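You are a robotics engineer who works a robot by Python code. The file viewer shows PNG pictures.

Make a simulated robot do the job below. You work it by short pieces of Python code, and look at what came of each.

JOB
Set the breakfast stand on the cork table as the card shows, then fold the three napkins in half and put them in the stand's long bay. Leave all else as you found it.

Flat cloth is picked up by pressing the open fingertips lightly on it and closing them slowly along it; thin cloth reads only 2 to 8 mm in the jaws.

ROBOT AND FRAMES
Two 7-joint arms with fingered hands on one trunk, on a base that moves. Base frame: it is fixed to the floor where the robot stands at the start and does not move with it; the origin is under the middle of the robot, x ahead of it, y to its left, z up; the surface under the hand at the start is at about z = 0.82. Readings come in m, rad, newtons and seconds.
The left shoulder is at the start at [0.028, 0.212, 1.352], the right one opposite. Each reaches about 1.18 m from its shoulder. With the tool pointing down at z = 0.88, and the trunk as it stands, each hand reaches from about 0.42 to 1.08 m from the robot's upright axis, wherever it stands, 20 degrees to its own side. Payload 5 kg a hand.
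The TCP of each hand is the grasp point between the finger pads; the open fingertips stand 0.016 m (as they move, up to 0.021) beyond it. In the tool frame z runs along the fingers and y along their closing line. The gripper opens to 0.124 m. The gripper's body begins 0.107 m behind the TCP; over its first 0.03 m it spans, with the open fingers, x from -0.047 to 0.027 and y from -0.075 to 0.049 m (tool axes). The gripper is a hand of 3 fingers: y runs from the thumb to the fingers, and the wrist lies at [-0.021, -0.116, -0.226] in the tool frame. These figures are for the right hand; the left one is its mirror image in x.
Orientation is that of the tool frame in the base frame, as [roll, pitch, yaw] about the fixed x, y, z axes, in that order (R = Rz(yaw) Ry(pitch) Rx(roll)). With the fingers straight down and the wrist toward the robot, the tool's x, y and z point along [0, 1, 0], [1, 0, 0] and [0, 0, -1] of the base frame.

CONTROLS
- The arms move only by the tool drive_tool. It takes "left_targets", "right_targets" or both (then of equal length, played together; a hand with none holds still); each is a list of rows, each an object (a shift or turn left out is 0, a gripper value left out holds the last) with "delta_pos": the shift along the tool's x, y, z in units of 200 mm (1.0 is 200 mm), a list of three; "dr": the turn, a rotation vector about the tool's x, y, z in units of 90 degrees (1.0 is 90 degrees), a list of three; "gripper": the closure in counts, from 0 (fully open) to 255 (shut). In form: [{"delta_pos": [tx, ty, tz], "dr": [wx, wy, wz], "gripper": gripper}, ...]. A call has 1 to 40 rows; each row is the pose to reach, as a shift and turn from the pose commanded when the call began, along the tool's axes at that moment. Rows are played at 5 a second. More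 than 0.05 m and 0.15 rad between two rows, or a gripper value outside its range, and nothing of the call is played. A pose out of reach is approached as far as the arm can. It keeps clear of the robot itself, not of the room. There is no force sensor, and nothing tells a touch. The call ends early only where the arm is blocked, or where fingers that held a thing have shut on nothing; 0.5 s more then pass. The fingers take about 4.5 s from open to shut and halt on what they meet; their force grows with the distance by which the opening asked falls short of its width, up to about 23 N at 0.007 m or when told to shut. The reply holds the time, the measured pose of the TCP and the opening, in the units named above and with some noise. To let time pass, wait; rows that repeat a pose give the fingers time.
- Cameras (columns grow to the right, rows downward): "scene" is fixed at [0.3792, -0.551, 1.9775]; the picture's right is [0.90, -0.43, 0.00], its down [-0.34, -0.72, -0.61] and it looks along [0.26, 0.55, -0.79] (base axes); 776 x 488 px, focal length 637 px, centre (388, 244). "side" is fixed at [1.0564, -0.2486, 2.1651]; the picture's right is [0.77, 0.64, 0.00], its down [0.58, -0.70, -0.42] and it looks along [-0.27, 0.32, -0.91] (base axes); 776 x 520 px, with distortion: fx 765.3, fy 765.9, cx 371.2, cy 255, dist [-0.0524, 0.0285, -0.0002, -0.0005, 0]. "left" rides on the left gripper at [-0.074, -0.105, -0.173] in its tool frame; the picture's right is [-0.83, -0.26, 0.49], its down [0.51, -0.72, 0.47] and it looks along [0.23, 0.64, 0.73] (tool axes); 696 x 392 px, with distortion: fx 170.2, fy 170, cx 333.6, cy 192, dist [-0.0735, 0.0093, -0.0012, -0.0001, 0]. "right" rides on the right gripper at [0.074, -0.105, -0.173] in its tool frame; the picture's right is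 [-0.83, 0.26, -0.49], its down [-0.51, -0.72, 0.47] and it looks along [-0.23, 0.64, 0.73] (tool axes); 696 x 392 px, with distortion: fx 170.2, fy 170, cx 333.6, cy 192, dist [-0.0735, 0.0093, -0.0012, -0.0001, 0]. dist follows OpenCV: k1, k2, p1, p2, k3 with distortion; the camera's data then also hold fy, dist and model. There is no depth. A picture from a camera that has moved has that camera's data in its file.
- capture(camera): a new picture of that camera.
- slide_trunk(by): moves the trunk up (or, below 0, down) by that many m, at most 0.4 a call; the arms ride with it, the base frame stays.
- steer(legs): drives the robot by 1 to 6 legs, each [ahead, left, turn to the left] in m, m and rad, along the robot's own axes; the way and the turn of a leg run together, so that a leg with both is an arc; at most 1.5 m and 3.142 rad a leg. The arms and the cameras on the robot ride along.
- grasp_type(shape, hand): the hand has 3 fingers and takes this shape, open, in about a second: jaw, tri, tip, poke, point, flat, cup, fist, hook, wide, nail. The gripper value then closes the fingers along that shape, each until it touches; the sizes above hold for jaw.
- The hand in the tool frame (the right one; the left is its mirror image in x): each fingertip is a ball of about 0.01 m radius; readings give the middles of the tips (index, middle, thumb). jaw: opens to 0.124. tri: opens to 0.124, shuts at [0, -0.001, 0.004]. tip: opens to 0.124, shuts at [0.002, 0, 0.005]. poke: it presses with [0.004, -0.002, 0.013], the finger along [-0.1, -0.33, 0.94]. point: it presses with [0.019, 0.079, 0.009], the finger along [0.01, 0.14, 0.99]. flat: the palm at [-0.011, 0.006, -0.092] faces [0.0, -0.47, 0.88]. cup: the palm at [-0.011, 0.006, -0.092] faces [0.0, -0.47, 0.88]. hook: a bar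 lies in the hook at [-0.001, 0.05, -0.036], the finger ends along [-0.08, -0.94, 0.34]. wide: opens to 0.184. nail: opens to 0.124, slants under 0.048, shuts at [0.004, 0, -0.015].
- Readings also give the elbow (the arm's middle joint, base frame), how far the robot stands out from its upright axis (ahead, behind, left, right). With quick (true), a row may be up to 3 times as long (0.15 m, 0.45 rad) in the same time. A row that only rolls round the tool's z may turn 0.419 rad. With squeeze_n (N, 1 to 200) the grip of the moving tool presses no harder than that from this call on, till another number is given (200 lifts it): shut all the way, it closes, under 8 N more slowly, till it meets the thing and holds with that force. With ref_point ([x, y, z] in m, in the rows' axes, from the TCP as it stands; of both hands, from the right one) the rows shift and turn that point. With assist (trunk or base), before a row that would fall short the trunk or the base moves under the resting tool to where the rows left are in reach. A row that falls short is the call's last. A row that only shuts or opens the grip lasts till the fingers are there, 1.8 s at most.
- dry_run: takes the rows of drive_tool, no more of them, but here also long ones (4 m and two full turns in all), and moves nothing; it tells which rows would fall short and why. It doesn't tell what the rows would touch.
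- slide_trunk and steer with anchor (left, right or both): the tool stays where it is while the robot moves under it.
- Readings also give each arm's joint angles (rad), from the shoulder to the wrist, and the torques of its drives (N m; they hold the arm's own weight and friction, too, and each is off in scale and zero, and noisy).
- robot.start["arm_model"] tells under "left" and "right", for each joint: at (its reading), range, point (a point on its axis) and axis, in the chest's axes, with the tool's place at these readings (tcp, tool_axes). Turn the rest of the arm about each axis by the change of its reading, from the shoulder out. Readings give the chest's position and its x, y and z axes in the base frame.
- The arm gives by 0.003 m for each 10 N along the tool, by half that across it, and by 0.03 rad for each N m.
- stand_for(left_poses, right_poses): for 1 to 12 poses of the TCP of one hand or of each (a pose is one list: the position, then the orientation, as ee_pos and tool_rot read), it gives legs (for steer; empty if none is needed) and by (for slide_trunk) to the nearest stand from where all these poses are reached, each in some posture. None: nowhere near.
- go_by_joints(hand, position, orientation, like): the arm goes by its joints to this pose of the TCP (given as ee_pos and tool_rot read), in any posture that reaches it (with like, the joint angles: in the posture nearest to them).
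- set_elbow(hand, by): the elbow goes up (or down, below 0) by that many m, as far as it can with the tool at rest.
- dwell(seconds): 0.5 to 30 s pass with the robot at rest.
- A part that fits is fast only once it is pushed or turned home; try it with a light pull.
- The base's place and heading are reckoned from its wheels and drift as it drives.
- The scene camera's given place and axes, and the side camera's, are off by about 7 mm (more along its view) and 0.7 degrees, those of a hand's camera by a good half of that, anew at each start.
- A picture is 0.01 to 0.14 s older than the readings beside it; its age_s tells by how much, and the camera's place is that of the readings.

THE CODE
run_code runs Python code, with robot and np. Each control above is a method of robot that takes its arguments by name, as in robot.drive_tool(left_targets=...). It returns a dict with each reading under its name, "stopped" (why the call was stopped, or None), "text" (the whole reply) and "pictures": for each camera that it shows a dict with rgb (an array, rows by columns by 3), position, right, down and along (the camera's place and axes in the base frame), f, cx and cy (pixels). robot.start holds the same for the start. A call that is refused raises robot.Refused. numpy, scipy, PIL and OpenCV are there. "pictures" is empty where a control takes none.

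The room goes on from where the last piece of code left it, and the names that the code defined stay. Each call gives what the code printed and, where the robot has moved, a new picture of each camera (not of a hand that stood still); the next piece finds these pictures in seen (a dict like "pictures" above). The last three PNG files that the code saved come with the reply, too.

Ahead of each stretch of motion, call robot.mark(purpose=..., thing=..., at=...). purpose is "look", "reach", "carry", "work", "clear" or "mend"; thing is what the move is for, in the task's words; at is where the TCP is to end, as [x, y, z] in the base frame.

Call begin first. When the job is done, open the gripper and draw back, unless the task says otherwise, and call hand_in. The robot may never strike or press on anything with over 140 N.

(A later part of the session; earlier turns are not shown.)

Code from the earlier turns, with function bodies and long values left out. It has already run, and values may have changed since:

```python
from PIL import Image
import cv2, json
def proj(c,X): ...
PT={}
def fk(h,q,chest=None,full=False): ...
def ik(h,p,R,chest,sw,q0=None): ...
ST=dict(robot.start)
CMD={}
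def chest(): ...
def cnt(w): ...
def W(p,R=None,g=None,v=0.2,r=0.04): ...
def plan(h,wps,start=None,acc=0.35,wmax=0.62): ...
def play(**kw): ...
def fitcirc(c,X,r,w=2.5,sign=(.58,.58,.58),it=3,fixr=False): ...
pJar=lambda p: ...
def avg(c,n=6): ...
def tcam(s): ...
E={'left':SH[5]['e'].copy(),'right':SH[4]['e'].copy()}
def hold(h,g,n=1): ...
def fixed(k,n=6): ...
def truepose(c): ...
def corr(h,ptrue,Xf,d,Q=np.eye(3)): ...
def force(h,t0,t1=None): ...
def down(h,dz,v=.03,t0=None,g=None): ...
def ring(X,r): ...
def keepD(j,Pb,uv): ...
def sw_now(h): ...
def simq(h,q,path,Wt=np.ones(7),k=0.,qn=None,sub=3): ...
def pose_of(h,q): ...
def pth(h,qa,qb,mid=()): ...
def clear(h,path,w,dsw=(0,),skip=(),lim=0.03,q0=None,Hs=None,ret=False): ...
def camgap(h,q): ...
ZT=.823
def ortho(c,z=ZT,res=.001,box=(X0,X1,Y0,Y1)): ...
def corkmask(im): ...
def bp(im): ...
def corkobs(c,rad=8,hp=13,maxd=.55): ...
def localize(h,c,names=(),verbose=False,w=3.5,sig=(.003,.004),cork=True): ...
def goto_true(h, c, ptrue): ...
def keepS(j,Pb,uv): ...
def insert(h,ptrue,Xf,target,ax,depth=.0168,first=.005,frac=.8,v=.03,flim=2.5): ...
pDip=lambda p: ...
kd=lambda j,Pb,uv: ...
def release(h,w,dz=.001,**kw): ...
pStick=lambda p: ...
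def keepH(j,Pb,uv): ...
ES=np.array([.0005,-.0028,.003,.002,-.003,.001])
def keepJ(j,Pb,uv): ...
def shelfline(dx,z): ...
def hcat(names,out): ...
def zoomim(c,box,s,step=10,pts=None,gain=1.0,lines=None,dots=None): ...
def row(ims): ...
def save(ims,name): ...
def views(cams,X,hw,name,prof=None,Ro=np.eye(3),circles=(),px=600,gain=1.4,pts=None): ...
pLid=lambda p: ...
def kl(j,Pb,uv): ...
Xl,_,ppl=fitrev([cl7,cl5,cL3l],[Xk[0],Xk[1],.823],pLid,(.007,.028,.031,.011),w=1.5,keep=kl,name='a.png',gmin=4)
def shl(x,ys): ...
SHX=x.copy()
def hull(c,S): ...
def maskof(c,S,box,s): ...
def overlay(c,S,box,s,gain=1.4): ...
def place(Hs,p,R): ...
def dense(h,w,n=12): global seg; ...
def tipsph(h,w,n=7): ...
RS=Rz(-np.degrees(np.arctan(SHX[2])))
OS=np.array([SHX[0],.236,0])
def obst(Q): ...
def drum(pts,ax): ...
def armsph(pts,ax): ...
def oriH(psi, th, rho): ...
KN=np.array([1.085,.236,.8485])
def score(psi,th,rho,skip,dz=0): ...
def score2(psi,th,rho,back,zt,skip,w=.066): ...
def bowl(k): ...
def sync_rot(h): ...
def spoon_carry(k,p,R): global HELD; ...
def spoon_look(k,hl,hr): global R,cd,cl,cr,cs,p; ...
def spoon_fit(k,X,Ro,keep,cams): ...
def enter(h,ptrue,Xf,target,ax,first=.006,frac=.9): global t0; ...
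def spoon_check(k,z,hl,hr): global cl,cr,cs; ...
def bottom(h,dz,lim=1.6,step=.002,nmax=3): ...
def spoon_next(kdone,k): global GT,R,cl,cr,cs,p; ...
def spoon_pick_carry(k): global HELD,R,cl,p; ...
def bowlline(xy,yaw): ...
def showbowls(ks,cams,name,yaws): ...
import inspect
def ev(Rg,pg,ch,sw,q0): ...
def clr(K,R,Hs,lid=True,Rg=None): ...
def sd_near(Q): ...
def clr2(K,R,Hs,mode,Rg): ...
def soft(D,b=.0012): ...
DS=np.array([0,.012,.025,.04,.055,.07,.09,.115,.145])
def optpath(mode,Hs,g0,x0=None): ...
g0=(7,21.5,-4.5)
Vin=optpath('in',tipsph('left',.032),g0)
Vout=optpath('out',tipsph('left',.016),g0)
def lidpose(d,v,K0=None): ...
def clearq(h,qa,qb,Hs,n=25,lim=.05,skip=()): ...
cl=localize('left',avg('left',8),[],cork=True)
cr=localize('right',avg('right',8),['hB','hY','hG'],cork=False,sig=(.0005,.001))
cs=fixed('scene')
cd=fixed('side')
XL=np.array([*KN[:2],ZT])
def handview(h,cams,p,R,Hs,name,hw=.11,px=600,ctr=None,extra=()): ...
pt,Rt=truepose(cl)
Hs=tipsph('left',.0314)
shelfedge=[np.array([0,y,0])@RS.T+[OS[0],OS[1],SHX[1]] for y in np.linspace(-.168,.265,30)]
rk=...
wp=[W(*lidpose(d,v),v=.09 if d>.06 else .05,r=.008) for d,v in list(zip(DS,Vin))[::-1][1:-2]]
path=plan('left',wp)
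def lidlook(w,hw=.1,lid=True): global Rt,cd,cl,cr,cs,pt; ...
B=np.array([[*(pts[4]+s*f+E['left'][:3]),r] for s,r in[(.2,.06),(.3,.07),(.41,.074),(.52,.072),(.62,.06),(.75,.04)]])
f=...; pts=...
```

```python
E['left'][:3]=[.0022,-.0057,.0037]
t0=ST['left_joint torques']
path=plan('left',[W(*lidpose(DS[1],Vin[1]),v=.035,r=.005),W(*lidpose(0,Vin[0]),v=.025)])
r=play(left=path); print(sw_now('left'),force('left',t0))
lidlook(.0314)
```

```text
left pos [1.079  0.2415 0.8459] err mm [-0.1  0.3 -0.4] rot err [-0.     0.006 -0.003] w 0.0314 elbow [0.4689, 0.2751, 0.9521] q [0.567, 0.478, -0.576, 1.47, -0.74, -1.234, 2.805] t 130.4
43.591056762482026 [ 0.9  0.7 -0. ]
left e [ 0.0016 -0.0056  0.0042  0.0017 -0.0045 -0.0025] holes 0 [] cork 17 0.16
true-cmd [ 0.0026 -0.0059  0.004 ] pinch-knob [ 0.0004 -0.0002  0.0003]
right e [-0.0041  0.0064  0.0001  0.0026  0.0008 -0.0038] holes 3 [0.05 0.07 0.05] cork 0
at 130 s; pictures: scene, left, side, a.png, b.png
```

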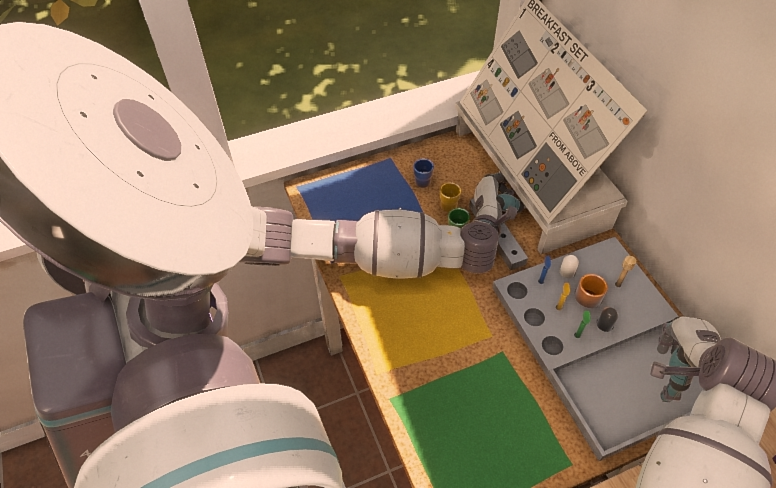

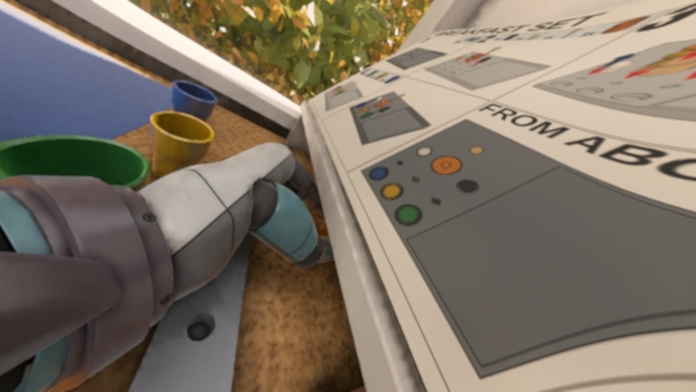

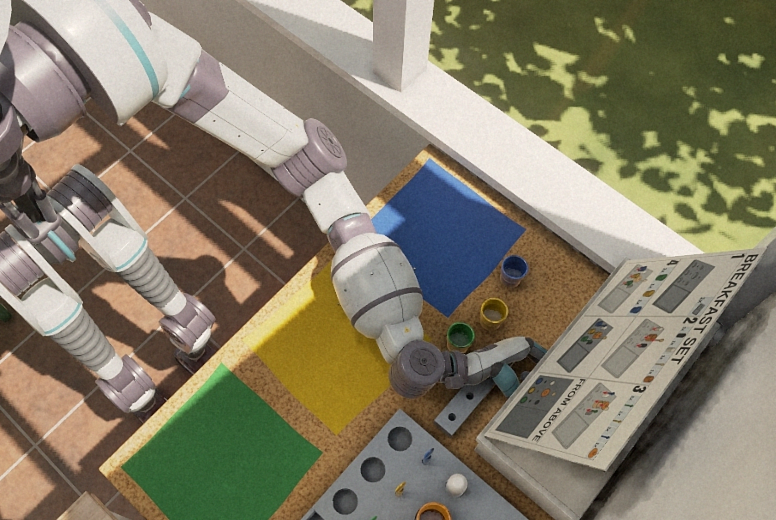

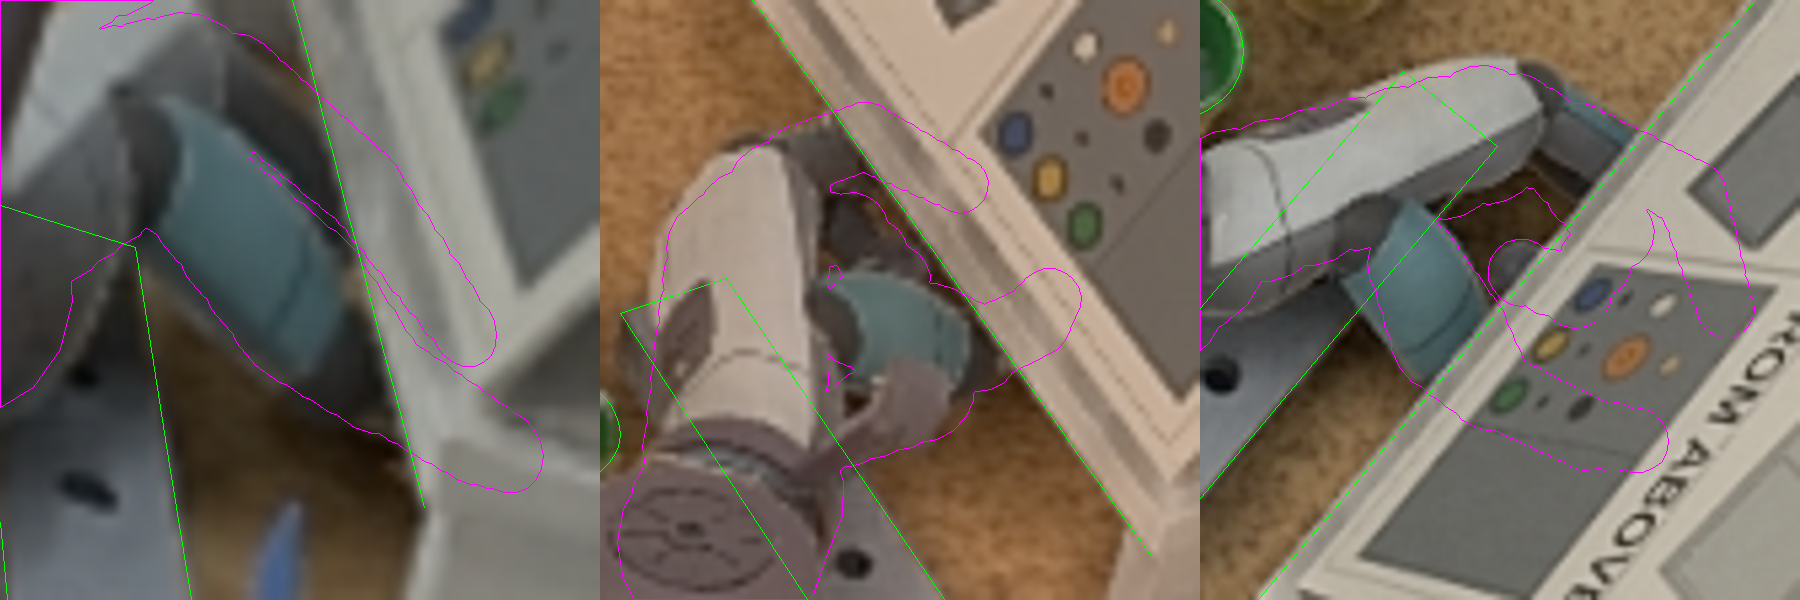

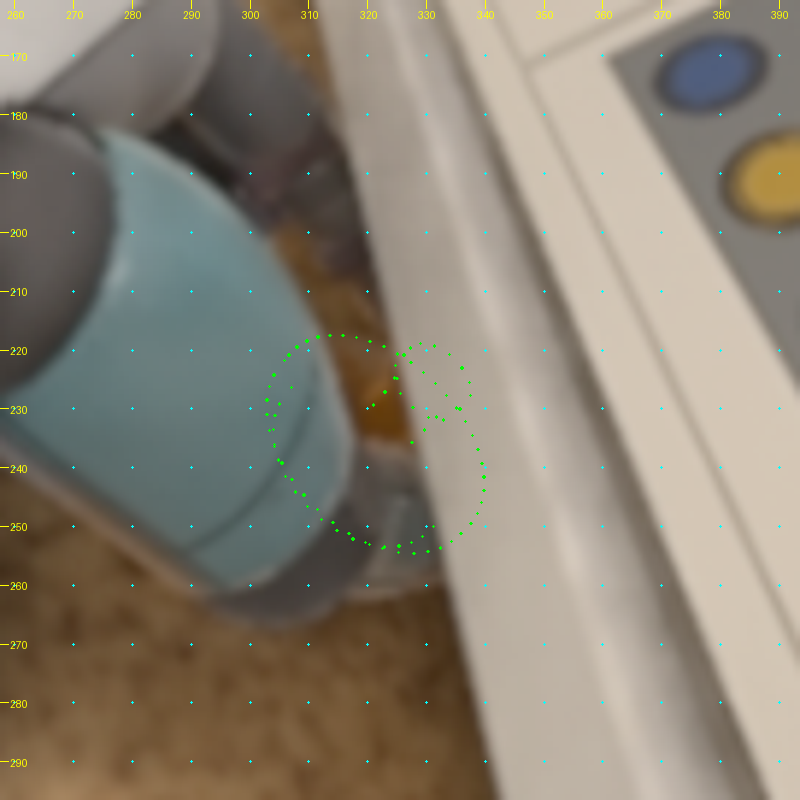

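```python
t0=ST['left_joint torques']
r=play(left=hold('left',255,2),squeeze_n=7); print(ST['left_gripper_width'],ST['left_fingertips'],force('left',t0))
cl=localize('left',avg('left',8),[],cork=True); views([cl],XL+[0,0,.02],.09,'b.png',(XL,pLid(ppl)),px=800)
```

```text
left pos [1.0791 0.2415 0.8457] err mm [-0.   0.3 -0.6] rot err [-0.     0.006 -0.003] w 0.0153 elbow [0.4689, 0.2751, 0.9521] q [0.567, 0.478, -0.576, 1.47, -0.742, -1.236, 2.806] t 132.3
0.0153 [[-0.0031, 0.0148, 0.005], [0.0123, -0.0058, -0.066], [-0.0007, -0.0181, 0.0027]] [-1.6 -0.3  0.2]
left e [ 0.0015 -0.0055  0.0042  0.0013 -0.0037 -0.0027] holes 0 [] cork 18 0.19
at 132 s; pictures: scene, left, side, b.png
```

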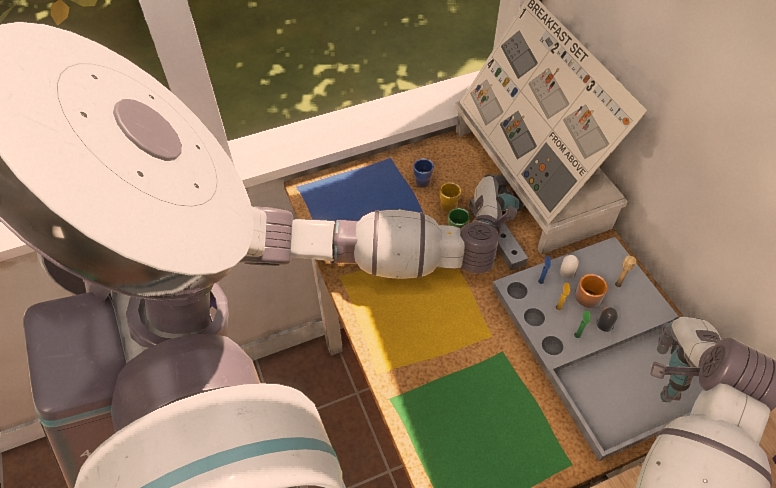

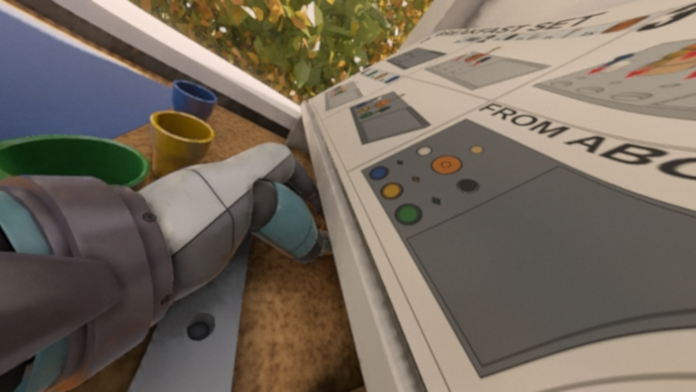

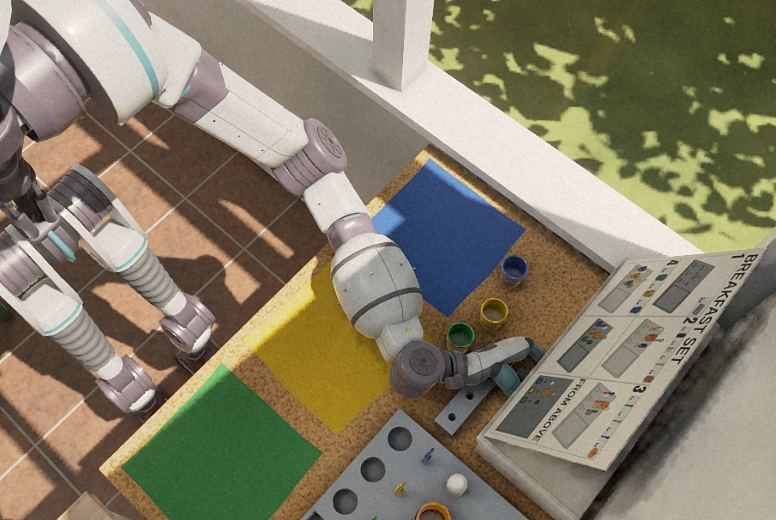

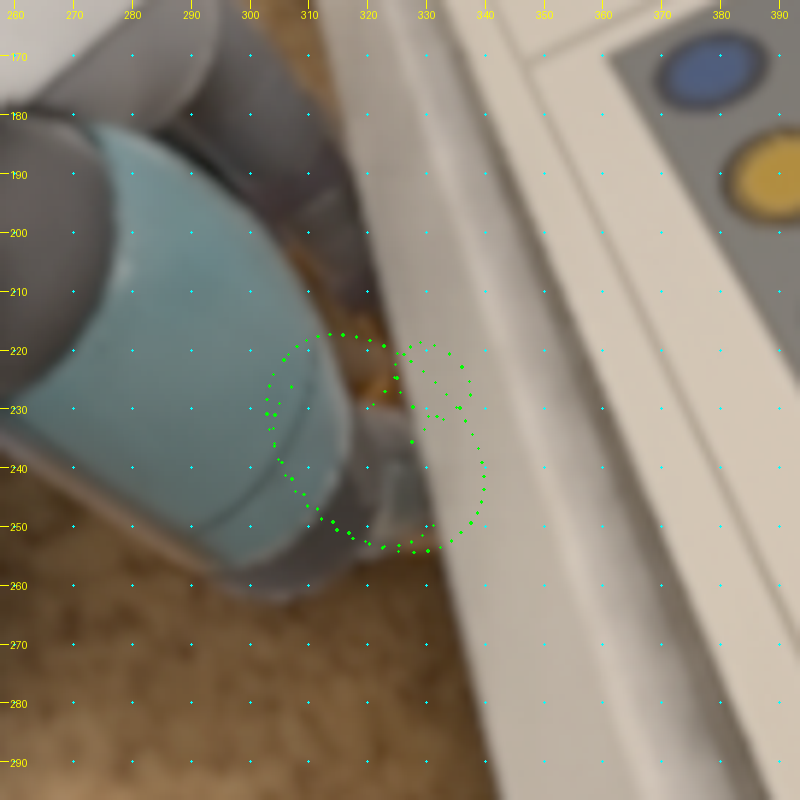

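```python
Vout[1]=[-.012,.0056,9.3,21.2,-5.8]
Kset=np.array([.895,.115,KN[2]])
wp=[W(*lidpose(.001,[-.001,.0025,*g0]),v=.015,r=.002)]+[W(*lidpose(d,v),v=.04 if d<.05 else .08,r=.008) for d,v in list(zip(DS,Vout))[1:-1]]
path=plan('left',wp); q1=clear('left',path,.016,Hs=tipsph('left',.016),lim=.02)
robot.mark(purpose='carry',thing='lid',at=[.89,.12,.846])
r=play(left=path); print(sw_now('left'),ST['left_fingertips'])
cl=localize('left',avg('left',8),[],cork=True); pt,Rt=truepose(cl); cr=localize('right',avg('right',8),['hB','hY','hG'],cork=False,sig=(.0005,.001)); cs=fixed('scene'); cd=fixed('side')
Rg=oriH(*g0); Ro=CMD['left'][1]@Rg.T; X=pt+Rt@[0,0,.004]+Ro@[0,0,ZT-KN[2]]; print(X)
views([cl,cs,cd],X+[0,0,.015],.06,'a.png',(X,pLid(ppl)),Ro)
```

```text
left rows 15 sw 38..43 end 42 q [ 0.38  0.55 -0.55  1.88 -0.75 -1.45  2.69] limit margin 0.19 (j7) cam-forearm 0.136 [('arm:table', -0.007, 2), ('hand:shelf', 0.004, 0), ('hand:rack', 0.006, 1), ('hand:cupG', 0.007, 0), ('arm:stand', 0.011, 3), ('hand:table', 0.016, 0)]
left pos [0.9637 0.2015 0.912 ] err mm [-0.4  0.3  0.3] rot err [-0.002  0.01  -0.002] w 0.0133 elbow [0.388, 0.306, 0.943] q [0.377, 0.548, -0.543, 1.887, -0.745, -1.449, 2.679] t 135.7
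42.20937929478845 [[-0.0031, 0.0148, 0.005], [0.0127, -0.0028, -0.0713], [-0.0007, -0.0181, 0.0027]]
left e [ 0.0007 -0.005   0.0046  0.0012 -0.0038 -0.0013] holes 0 [] cork 24 0.26
right e [-0.0042  0.0064  0.0001  0.0025  0.0009 -0.0037] holes 3 [0.04 0.03 0.05] cork 0 
[0.9691 0.1963 0.8899]
at 136 s; pictures: scene, left, side, a.png
```

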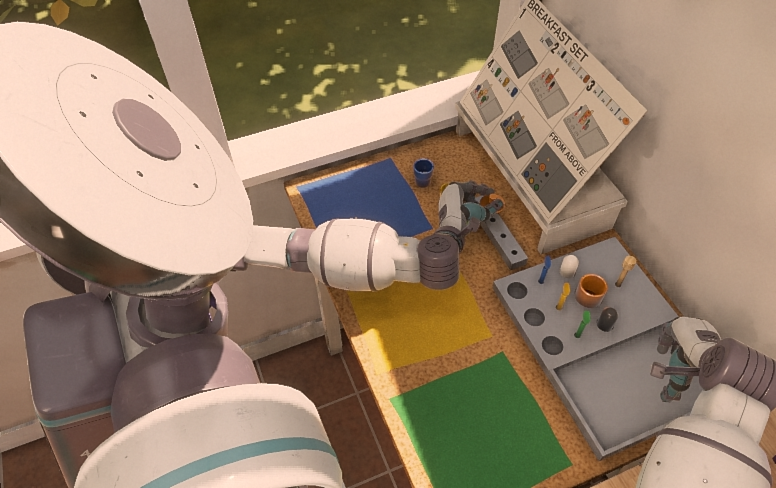

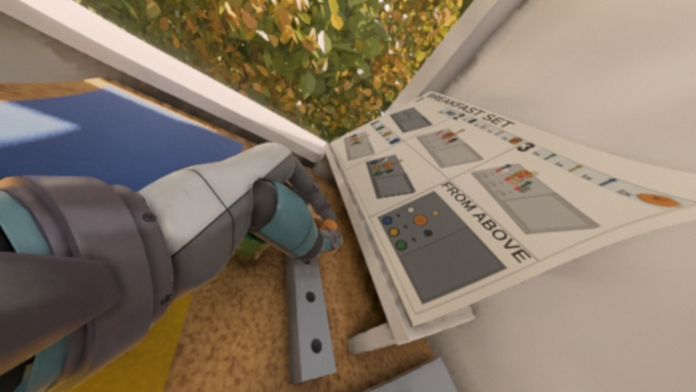

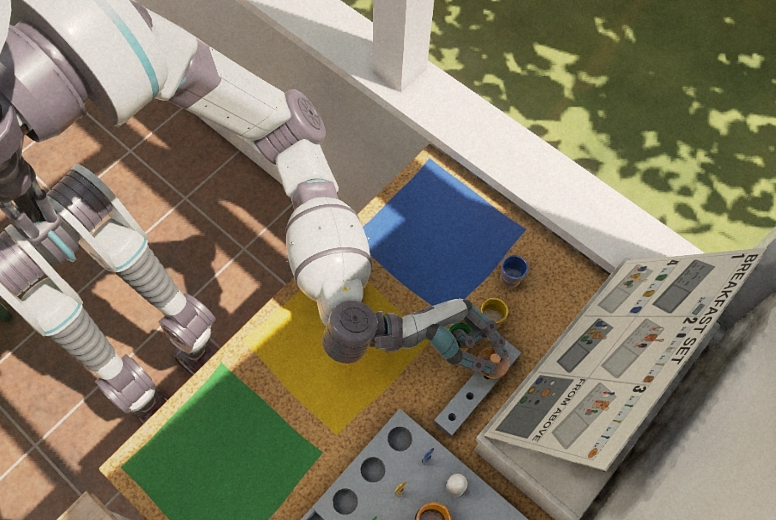

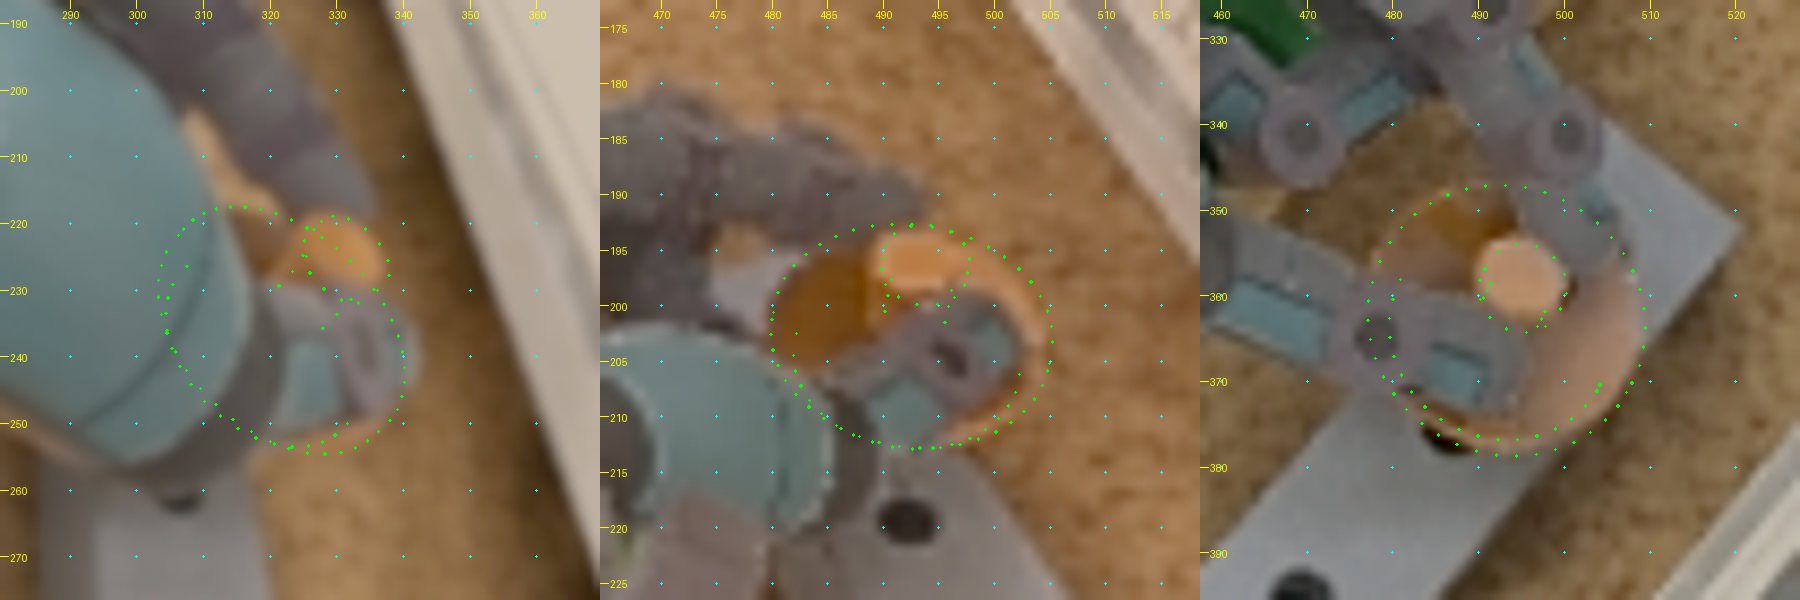

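```python
KJ=np.array([*PT['hJ'][:2],.888+KN[2]-.8295]); print(KJ)
H3=tipsph('left',.03); rows_=[]
for th in (50,60,70,80,90):
    line=[]
    for psi in range(-135,61,15):
        R_=oriH(psi,th,0); p_=KJ-R_@[0,0,.004]; S=place(H3,p_,R_); o={k:(d-S[:,3]).min() for k,d in obst(S[:,:3]).items() if k!='jar'}; k=min(o,key=o.get); line.append('%d:%d%s'%(psi,o[k]*1000,k[:4]))
    print(th,' '.join(line))
for K0 in ([.895,.115],[.90,.12],[.905,.105]):
  for psi in (7,-10,-25):
    R_=oriH(psi,g0[1],g0[2]); K=np.array([*K0,KN[2]]); p_=K-R_@[0,0,.004]-E['left'][:3]
    path=plan('left',[W(p_+[0,0,.05],R_,v=.15,r=.03),W(p_,v=.05)]); print(K0,psi,end=' '); clear('left',path,.016,Hs=H3,lim=.025)
```

```text
[ 1.0493 -0.0728  0.907 ]
50 -135:-28card -120:-2card -105:-2diph -90:4diph -75:4spY -60:1spY -45:4spY -30:12spY -15:5spY 0:3spY 15:0spY 30:-10spY 45:-5spY 60:2spY
60 -135:-2diph -120:4diph -105:0diph -90:2diph -75:6spY -60:6spY -45:13spY -30:20spY -15:14spY 0:13spY 15:7spY 30:0spY 45:0spY 60:7spY
70 -135:2diph -120:6diph -105:2diph -90:0diph -75:7diph -60:12spY -45:20spY -30:21pep -15:18pep 0:17pep 15:15spY 30:7spY 45:4spY 60:9spY
80 -135:8diph -120:9diph -105:5diph -90:0diph -75:3diph -60:12diph -45:24diph -30:21pep -15:18pep 0:17salt 15:18salt 30:15spY 45:11spY 60:11spY
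90 -135:14diph -120:12diph -105:9diph -90:0diph -75:0diph -60:7diph -45:18diph -30:20pep -15:17pep 0:17salt 15:17salt 30:20salt 45:16spY 60:13diph
[0.895, 0.115] 7 left rows 10 sw 34..41 end 34 q [ 0.27  0.46 -0.66  1.88 -0.94 -1.53  2.79] limit margin 0.21 (j7) cam-forearm 0.130 [('arm:table', -0.02, 9), ('hand:table', 0.013, 9), ('hand:cupG', 0.014, 2), ('hand:stand', 0.023, 9)]
[0.895, 0.115] -10 left rows 11 sw 42..47 end 47 q [ 0.21  0.63 -0.66  1.96 -0.85 -1.24  2.81] limit margin 0.19 (j7) cam-forearm 0.136 [('arm:table', -0.006, 10), ('hand:cupG', 0.008, 9), ('hand:table', 0.013, 10)]
[0.895, 0.115] -25 left rows 13 sw 42..61 end 60 q [ 0.18  0.77 -0.65  1.97 -0.8  -0.96  2.85] limit margin 0.15 (j7) cam-forearm 0.138 [('hand:cupG', 0.002, 12), ('arm:table', 0.009, 12), ('hand:table', 0.013, 12)]
[0.9, 0.12] 7 left rows 10 sw 34..41 end 34 q [ 0.27  0.46 -0.66  1.88 -0.93 -1.52  2.79] limit margin 0.21 (j7) cam-forearm 0.131 [('arm:table', -0.02, 9), ('hand:table', 0.013, 9), ('hand:cupG', 0.014, 2)]
[0.9, 0.12] -10 left rows 10 sw 42..48 end 47 q [ 0.22  0.63 -0.66  1.95 -0.84 -1.23  2.81] limit margin 0.19 (j7) cam-forearm 0.137 [('arm:table', -0.006, 9), ('hand:cupG', 0.002, 8), ('hand:table', 0.013, 9)]
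[0.9, 0.12] -25 left rows 13 sw 42..62 end 60 q [ 0.19  0.78 -0.64  1.96 -0.79 -0.95  2.85] limit margin 0.15 (j7) cam-forearm 0.138 [('hand:cupG', -0.003, 12), ('arm:table', 0.008, 12), ('hand:table', 0.013, 12)]
[0.905, 0.105] 7 left rows 11 sw 33..41 end 33 q [ 0.29  0.44 -0.67  1.86 -0.94 -1.53  2.79] limit margin 0.22 (j7) cam-forearm 0.131 [('arm:table', -0.022, 10), ('hand:stand', 0.012, 10), ('hand:table', 0.013, 10), ('hand:cupG', 0.015, 2)]
[0.905, 0.105] -10 left rows 11 sw 42..46 end 45 q [ 0.24  0.61 -0.67  1.94 -0.85 -1.25  2.8 ] limit margin 0.20 (j7) cam-forearm 0.137 [('arm:table', -0.009, 10), ('hand:table', 0.013, 10), ('hand:cupG', 0.015, 2), ('hand:stand', 0.019, 10)]
[0.905, 0.105] -25 left rows 13 sw 42..59 end 58 q [ 0.21  0.75 -0.66  1.96 -0.79 -0.96  2.83] limit margin 0.17 (j7) cam-forearm 0.138 [('arm:table', 0.005, 12), ('hand:cupG', 0.011, 12), ('hand:table', 0.013, 12), ('hand:rack', 0.022, 12)]
at 136 s; pictures: none, as the robot has not moved
```

```python
E['left'][:3]=[.0015,-.0055,.0042]
Kset=np.array([.903,.102,KN[2]]); R1=oriH(-25,23,-4); p1=Kset-R1@[0,0,.004]-E['left'][:3]
path=plan('left',[W(p1+[0,0,.06],R1,v=.16,r=.025),W(p1+[0,0,.008],v=.08,r=.002),W(p1+[0,0,.0005],v=.02)])
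q1=clear('left',path,.016,Hs=tipsph('left',.016),lim=.025)
print('lid clearance',min((min((v,k) for k,v in clr(p+E['left'][:3]+R@[0,0,.004],R,tipsph('left',.016),True,Rg).items() if k[0]=='L' and k!='Ltable')) for p,R,_ in path))
R2=oriH(-28,70,0); p2=Kset-R2@[0,0,.004]-E['left'][:3]
path2=plan('left',[W(p2,R2,v=.2)],start=path[-1][:2]); q2=clear('left',path2,.026,Hs=H3,q0=q1,lim=.025)
R3=oriH(-30,70,0); p3=KJ-R3@[0,0,.004]-ES[:3]
path3=plan('left',[W(p2+[0,0,.14],v=.15,r=.05),W(p3+[0,0,.085],R3,r=.04),W(p3+[0,0,.014],v=.08)],start=path2[-1][:2]); q3=clear('left',path3,.026,Hs=H3,q0=q2,lim=.03)
```

```text
left rows 13 sw 42..58 end 57 q [ 0.21  0.75 -0.66  1.97 -0.75 -0.98  2.79] limit margin 0.22 (j7) cam-forearm 0.138 [('arm:table', 0.009, 12), ('hand:table', 0.015, 12), ('hand:cupG', 0.017, 12)]
lid clearance (np.float64(0.017473719489680316), 'Lrack')
left rows 10 sw 55..59 end 55 q [ 0.59  0.72 -0.76  2.02  0.05 -1.65  1.97] limit margin 0.25 (j7) cam-forearm 0.142 [('arm:table', 0.012, 0), ('hand:table', 0.014, 0), ('hand:cupG', 0.015, 0), ('hand:rack', 0.022, 5), ('hand:stand', 0.023, 7)]
left rows 16 sw 45..55 end 45 q [ 0.96  0.33 -0.89  1.66  0.04 -1.76  1.89] limit margin 0.09 (j6) cam-forearm 0.143 [('hand:table', 0.023, 0), ('hand:rack', 0.024, 0), ('hand:jar', 0.024, 15), ('hand:stand', 0.026, 0), ('hand:pep', 0.027, 15), ('hand:cupG', 0.028, 0)]
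at 136 s; pictures: none, as the robot has not moved
```

```python
robot.mark(purpose='carry',thing='lid',at=[float(v) for v in p1])
r=play(left=path); print(sw_now('left'))
cl=localize('left',avg('left',8),[],cork=True); pt,Rt=truepose(cl); cs=fixed('scene'); cd=fixed('side'); cr=localize('right',avg('right',8),['hB','hY','hG'],cork=False,sig=(.0005,.001))
Ro=CMD['left'][1]@Rg.T; X=pt+Rt@[0,0,.004]+Ro@[0,0,ZT-KN[2]]; print(X,pt-CMD['left'][0])
views([cl,cr,cs,cd],X+[0,0,.015],.06,'a.png',(X,pLid(ppl)),Ro,px=480)
```

```text
left pos [0.8977 0.1095 0.8465] err mm [-0.5  0.4  0.1] rot err [-0.001  0.01   0.001] w 0.0132 elbow [0.2939, 0.355, 0.9649] q [0.145, 0.67, -0.539, 1.977, -0.744, -0.915, 2.683] t 138.8
50.94382493851116
left e [-0.     -0.0038  0.0044 -0.0041 -0.0025 -0.002 ] holes 0 [] cork 28 0.26
right e [-0.0041  0.0064  0.      0.0025  0.0008 -0.0038] holes 3 [0.02 0.02 0.05] cork 0 
[0.9011 0.1035 0.8241] [ 0.0003 -0.0041  0.0048]
at 139 s; pictures: scene, left, side, a.png
```

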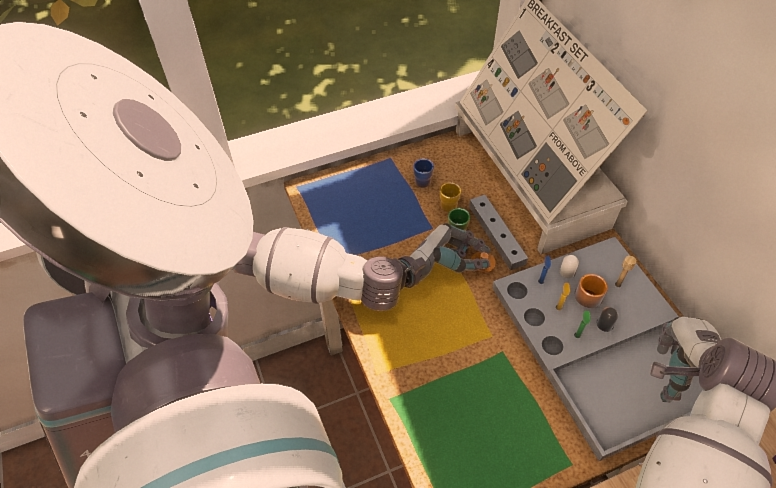

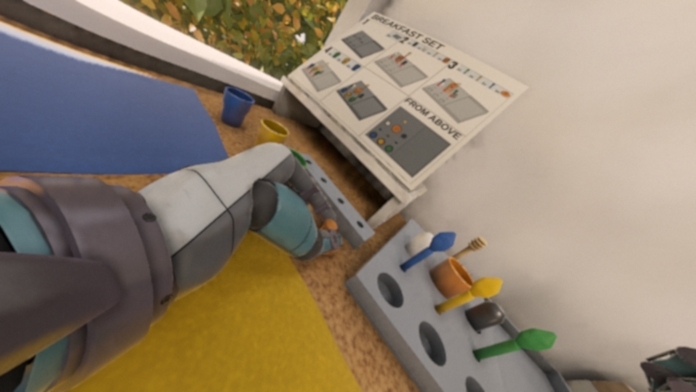

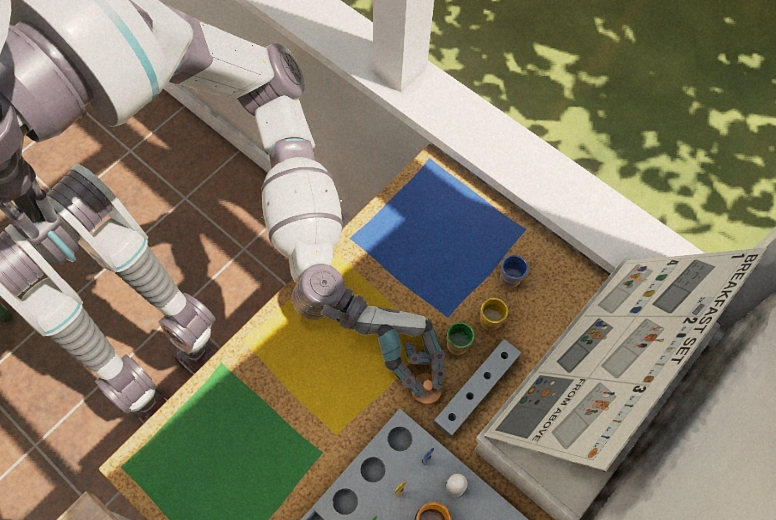

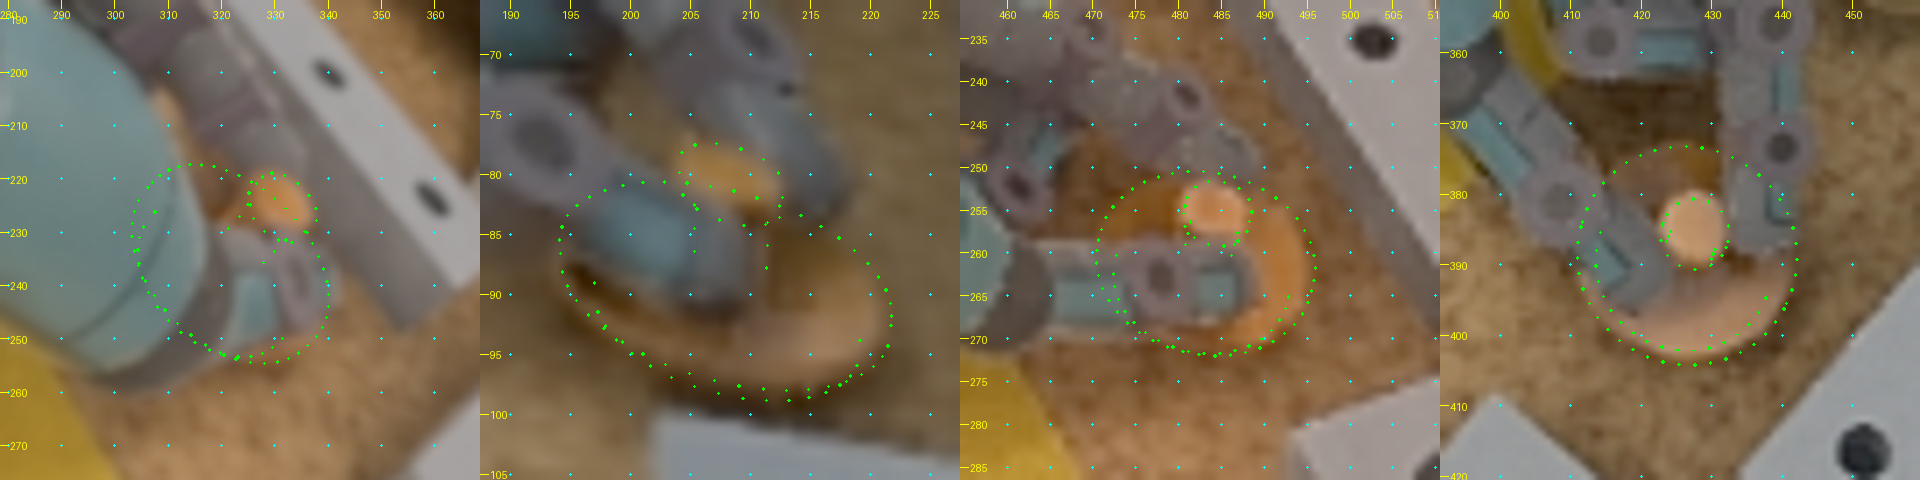

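```python
robot.mark(purpose='reach',thing='lid',at=[.899,.107,.849])
pc,Rc=CMD['left']; piv=np.array([-.001,0,.004]); K=pc+Rc@piv+[0,0,-.0012]
R2=oriH(-28,65,0); p2=K-R2@piv+[0,0,.0005]
first=[(pc+[0,0,-.0012],Rc,None),(pc+[0,0,-.0012],Rc,cnt(.027))]
path2=first+plan('left',[W(p2,R2,v=.2)],start=first[-1][:2]); clear('left',path2,.026,Hs=H3,lim=.02)
r=play(left=path2); print(sw_now('left'),ST['left_fingertips'])
cl=localize('left',avg('left',8),[],cork=True); pt,Rt=truepose(cl); cs=fixed('scene'); cd=fixed('side'); cr=localize('right',avg('right',8),['hB','hY','hG'],cork=False,sig=(.0005,.001))
X=np.array([.9011,.1035,ZT]); print(pt+Rt@piv,pt-CMD['left'][0])
views([cl,cr,cs,cd],X+[0,0,.015],.06,'a.png',(X,pLid(ppl)),px=480)
```

```text
left rows 11 sw 50..53 end 51 q [ 0.49  0.69 -0.66  2.04 -0.03 -1.57  1.96] limit margin 0.31 (j7) cam-forearm 0.145 [('arm:table', 0.003, 1), ('hand:table', 0.013, 1), ('hand:cupG', 0.014, 0)]
left pos [0.8986 0.1088 0.8485] err mm [-0.9  0.3  0.3] rot err [-0.     0.006  0.001] w 0.0248 elbow [0.424, 0.361, 0.99] q [0.494, 0.695, -0.66, 2.047, -0.023, -1.578, 1.962] t 142.4
51.73956837677581 [[-0.0022, 0.0232, 0.0063], [0.0126, -0.0047, -0.0567], [0.0001, -0.0238, 0.0044]]
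left e [ 0.0016 -0.0029  0.0044  0.0006 -0.0022 -0.0013] holes 0 [] cork 53 0.19
right e [-0.0041  0.0064  0.      0.0024  0.0008 -0.0038] holes 3 [0.02 0.02 0.06] cork 0 
[0.9033 0.1038 0.8495] [ 0.0015 -0.0034  0.0045]
at 142 s; pictures: scene, left, side, a.png
```

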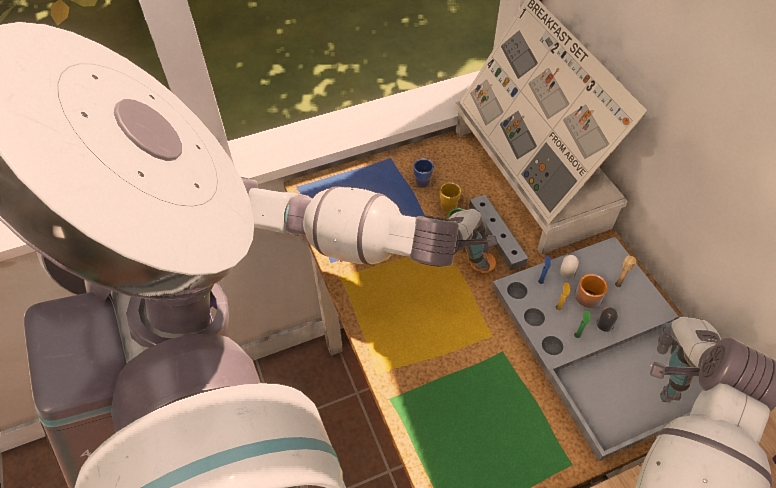

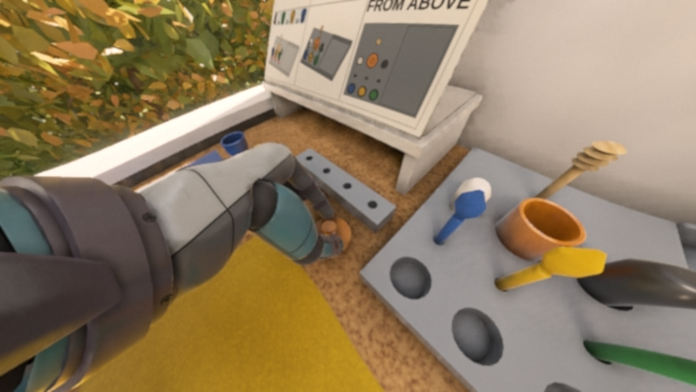

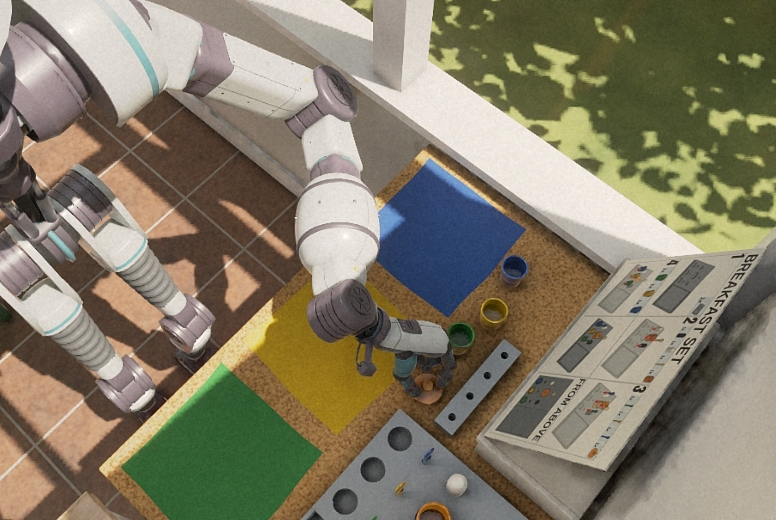

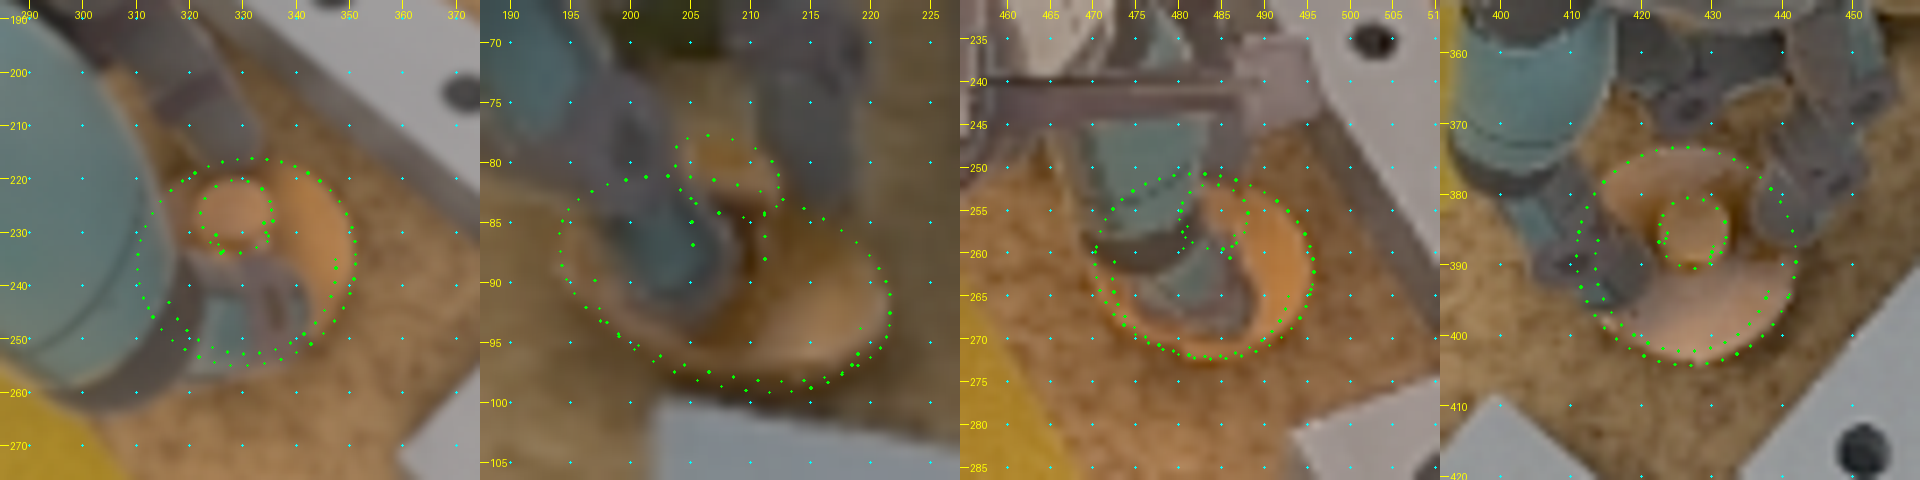

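```python
pc,Rc=CMD['left']; pn=pc+[-.0024,.0003,-.0017]
r=play(left=[(pn,Rc,None),(pn,Rc,255),(pn,Rc,255)],squeeze_n=8); print(ST['left_fingertips'])
R3=oriH(-30,65,0); p3=KJ-R3@piv-ES[:3]
path3=plan('left',[W(pn+[0,0,.13],v=.15,r=.05),W(p3+[0,0,.075],R3,r=.035),W(p3+[0,0,.015],v=.08)]); q3=clear('left',path3,.016,Hs=tipsph('left',.016),lim=.03)
print('lid clearance',min((min((v,k) for k,v in clr(p+ES[:3]+R@[0,0,.004],R,tipsph('left',.016),True,Rc).items() if k[0]=='L' and k not in('Ltable','Ljar'))) for p,R,_ in path3))
```

```text
left pos [0.8968 0.1097 0.8478] err mm [-0.3  0.9  1.3] rot err [-0.001  0.004  0.001] w 0.0118 elbow [0.4219, 0.363, 0.991] q [0.489, 0.698, -0.658, 2.049, -0.023, -1.576, 1.965] t 144.2
[[-0.0029, 0.0151, 0.0049], [0.0126, -0.0038, -0.067], [-0.0007, -0.0177, 0.0042]]
left rows 15 sw 40..51 end 40 q [ 0.88  0.32 -0.81  1.7  -0.05 -1.7   1.88] limit margin 0.17 (j6) cam-forearm 0.146 [('hand:table', 0.022, 0), ('hand:cupG', 0.025, 0), ('hand:jar', 0.025, 14), ('hand:rack', 0.029, 0)]
lid clearance (np.float64(0.016417099273092765), 'LspB')
at 144 s; pictures: scene, left, side
```

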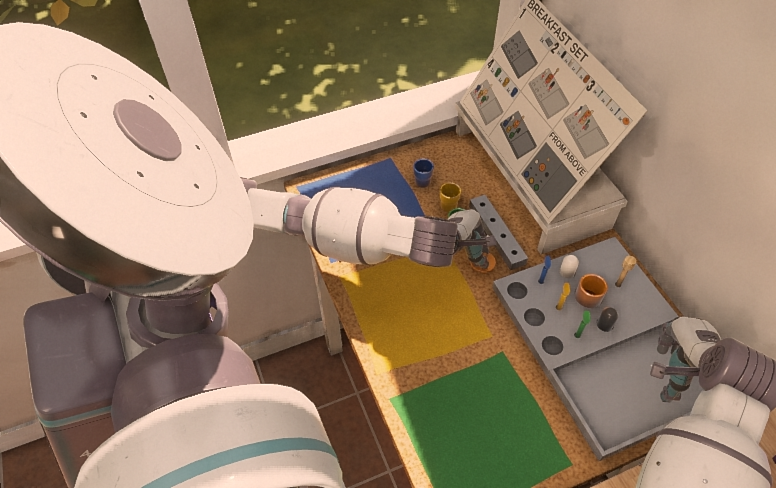

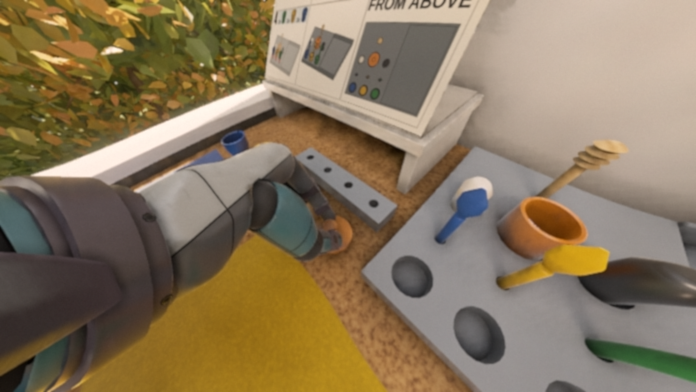

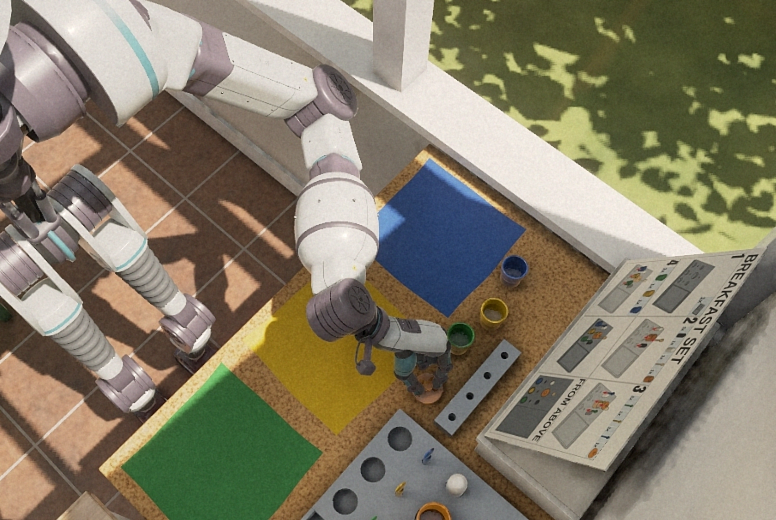

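```python
cs=fixed('scene'); cd=fixed('side'); cr=localize('right',avg('right',8),['hB','hY','hG'],cork=False,sig=(.0005,.001)); cl=localize('left',avg('left',8),['hB','hY'],cork=True)
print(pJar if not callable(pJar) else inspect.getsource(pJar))
XJ=np.array([*PT['hJ'][:2],.888])
for c in (cl,cr,cs):
    for r0 in(.028,.024): 
        Xc,rr,e=fitcirc(c,XJ,r0,1.5); print(((Xc-XJ)*1000).round(1),round(rr,4),round(e,2),end=' | ')
    print()
views([cl,cr,cs],XJ,.05,'b.png',circles=[(XJ,.028),(XJ,.024)])
E['left']=ES.copy(); Rlid=CMD['left'][1].copy()
robot.mark(purpose='carry',thing='lid',at=[float(v) for v in p3])
r=play(left=path3)
cl=localize('left',avg('left',8),['hB','hY','hG'],cork=False); pt,Rt=truepose(cl); cs=fixed('scene'); cd=fixed('side'); cr=localize('right',avg('right',8),['hB','hY','hG'],cork=False,sig=(.0005,.001))
Ro=np.eye(3); X=pt+Rt@piv+[0,0,ZT-KN[2]]; print(X,XJ)
views([cl,cr,cs],X+[0,0,.01],.05,'a.png',(X,pLid(ppl)),Ro,circles=[(XJ,.028)])
```

```text
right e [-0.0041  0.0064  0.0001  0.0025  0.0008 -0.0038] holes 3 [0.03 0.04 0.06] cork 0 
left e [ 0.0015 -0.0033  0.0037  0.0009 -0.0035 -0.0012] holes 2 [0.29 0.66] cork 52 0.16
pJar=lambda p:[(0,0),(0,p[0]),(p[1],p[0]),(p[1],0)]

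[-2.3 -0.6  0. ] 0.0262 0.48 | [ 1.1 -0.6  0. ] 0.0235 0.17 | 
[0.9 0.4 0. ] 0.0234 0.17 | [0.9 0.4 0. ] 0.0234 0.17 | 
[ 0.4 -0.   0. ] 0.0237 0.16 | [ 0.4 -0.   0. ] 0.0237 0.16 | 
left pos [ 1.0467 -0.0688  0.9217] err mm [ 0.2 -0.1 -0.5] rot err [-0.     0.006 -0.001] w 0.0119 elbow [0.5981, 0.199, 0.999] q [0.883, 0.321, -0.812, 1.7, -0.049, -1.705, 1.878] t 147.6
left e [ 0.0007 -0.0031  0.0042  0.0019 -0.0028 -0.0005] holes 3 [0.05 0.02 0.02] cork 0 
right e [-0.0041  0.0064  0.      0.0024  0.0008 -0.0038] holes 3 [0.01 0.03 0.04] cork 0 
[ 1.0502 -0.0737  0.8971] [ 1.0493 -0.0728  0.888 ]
at 148 s; pictures: scene, left, side, b.png, a.png
```

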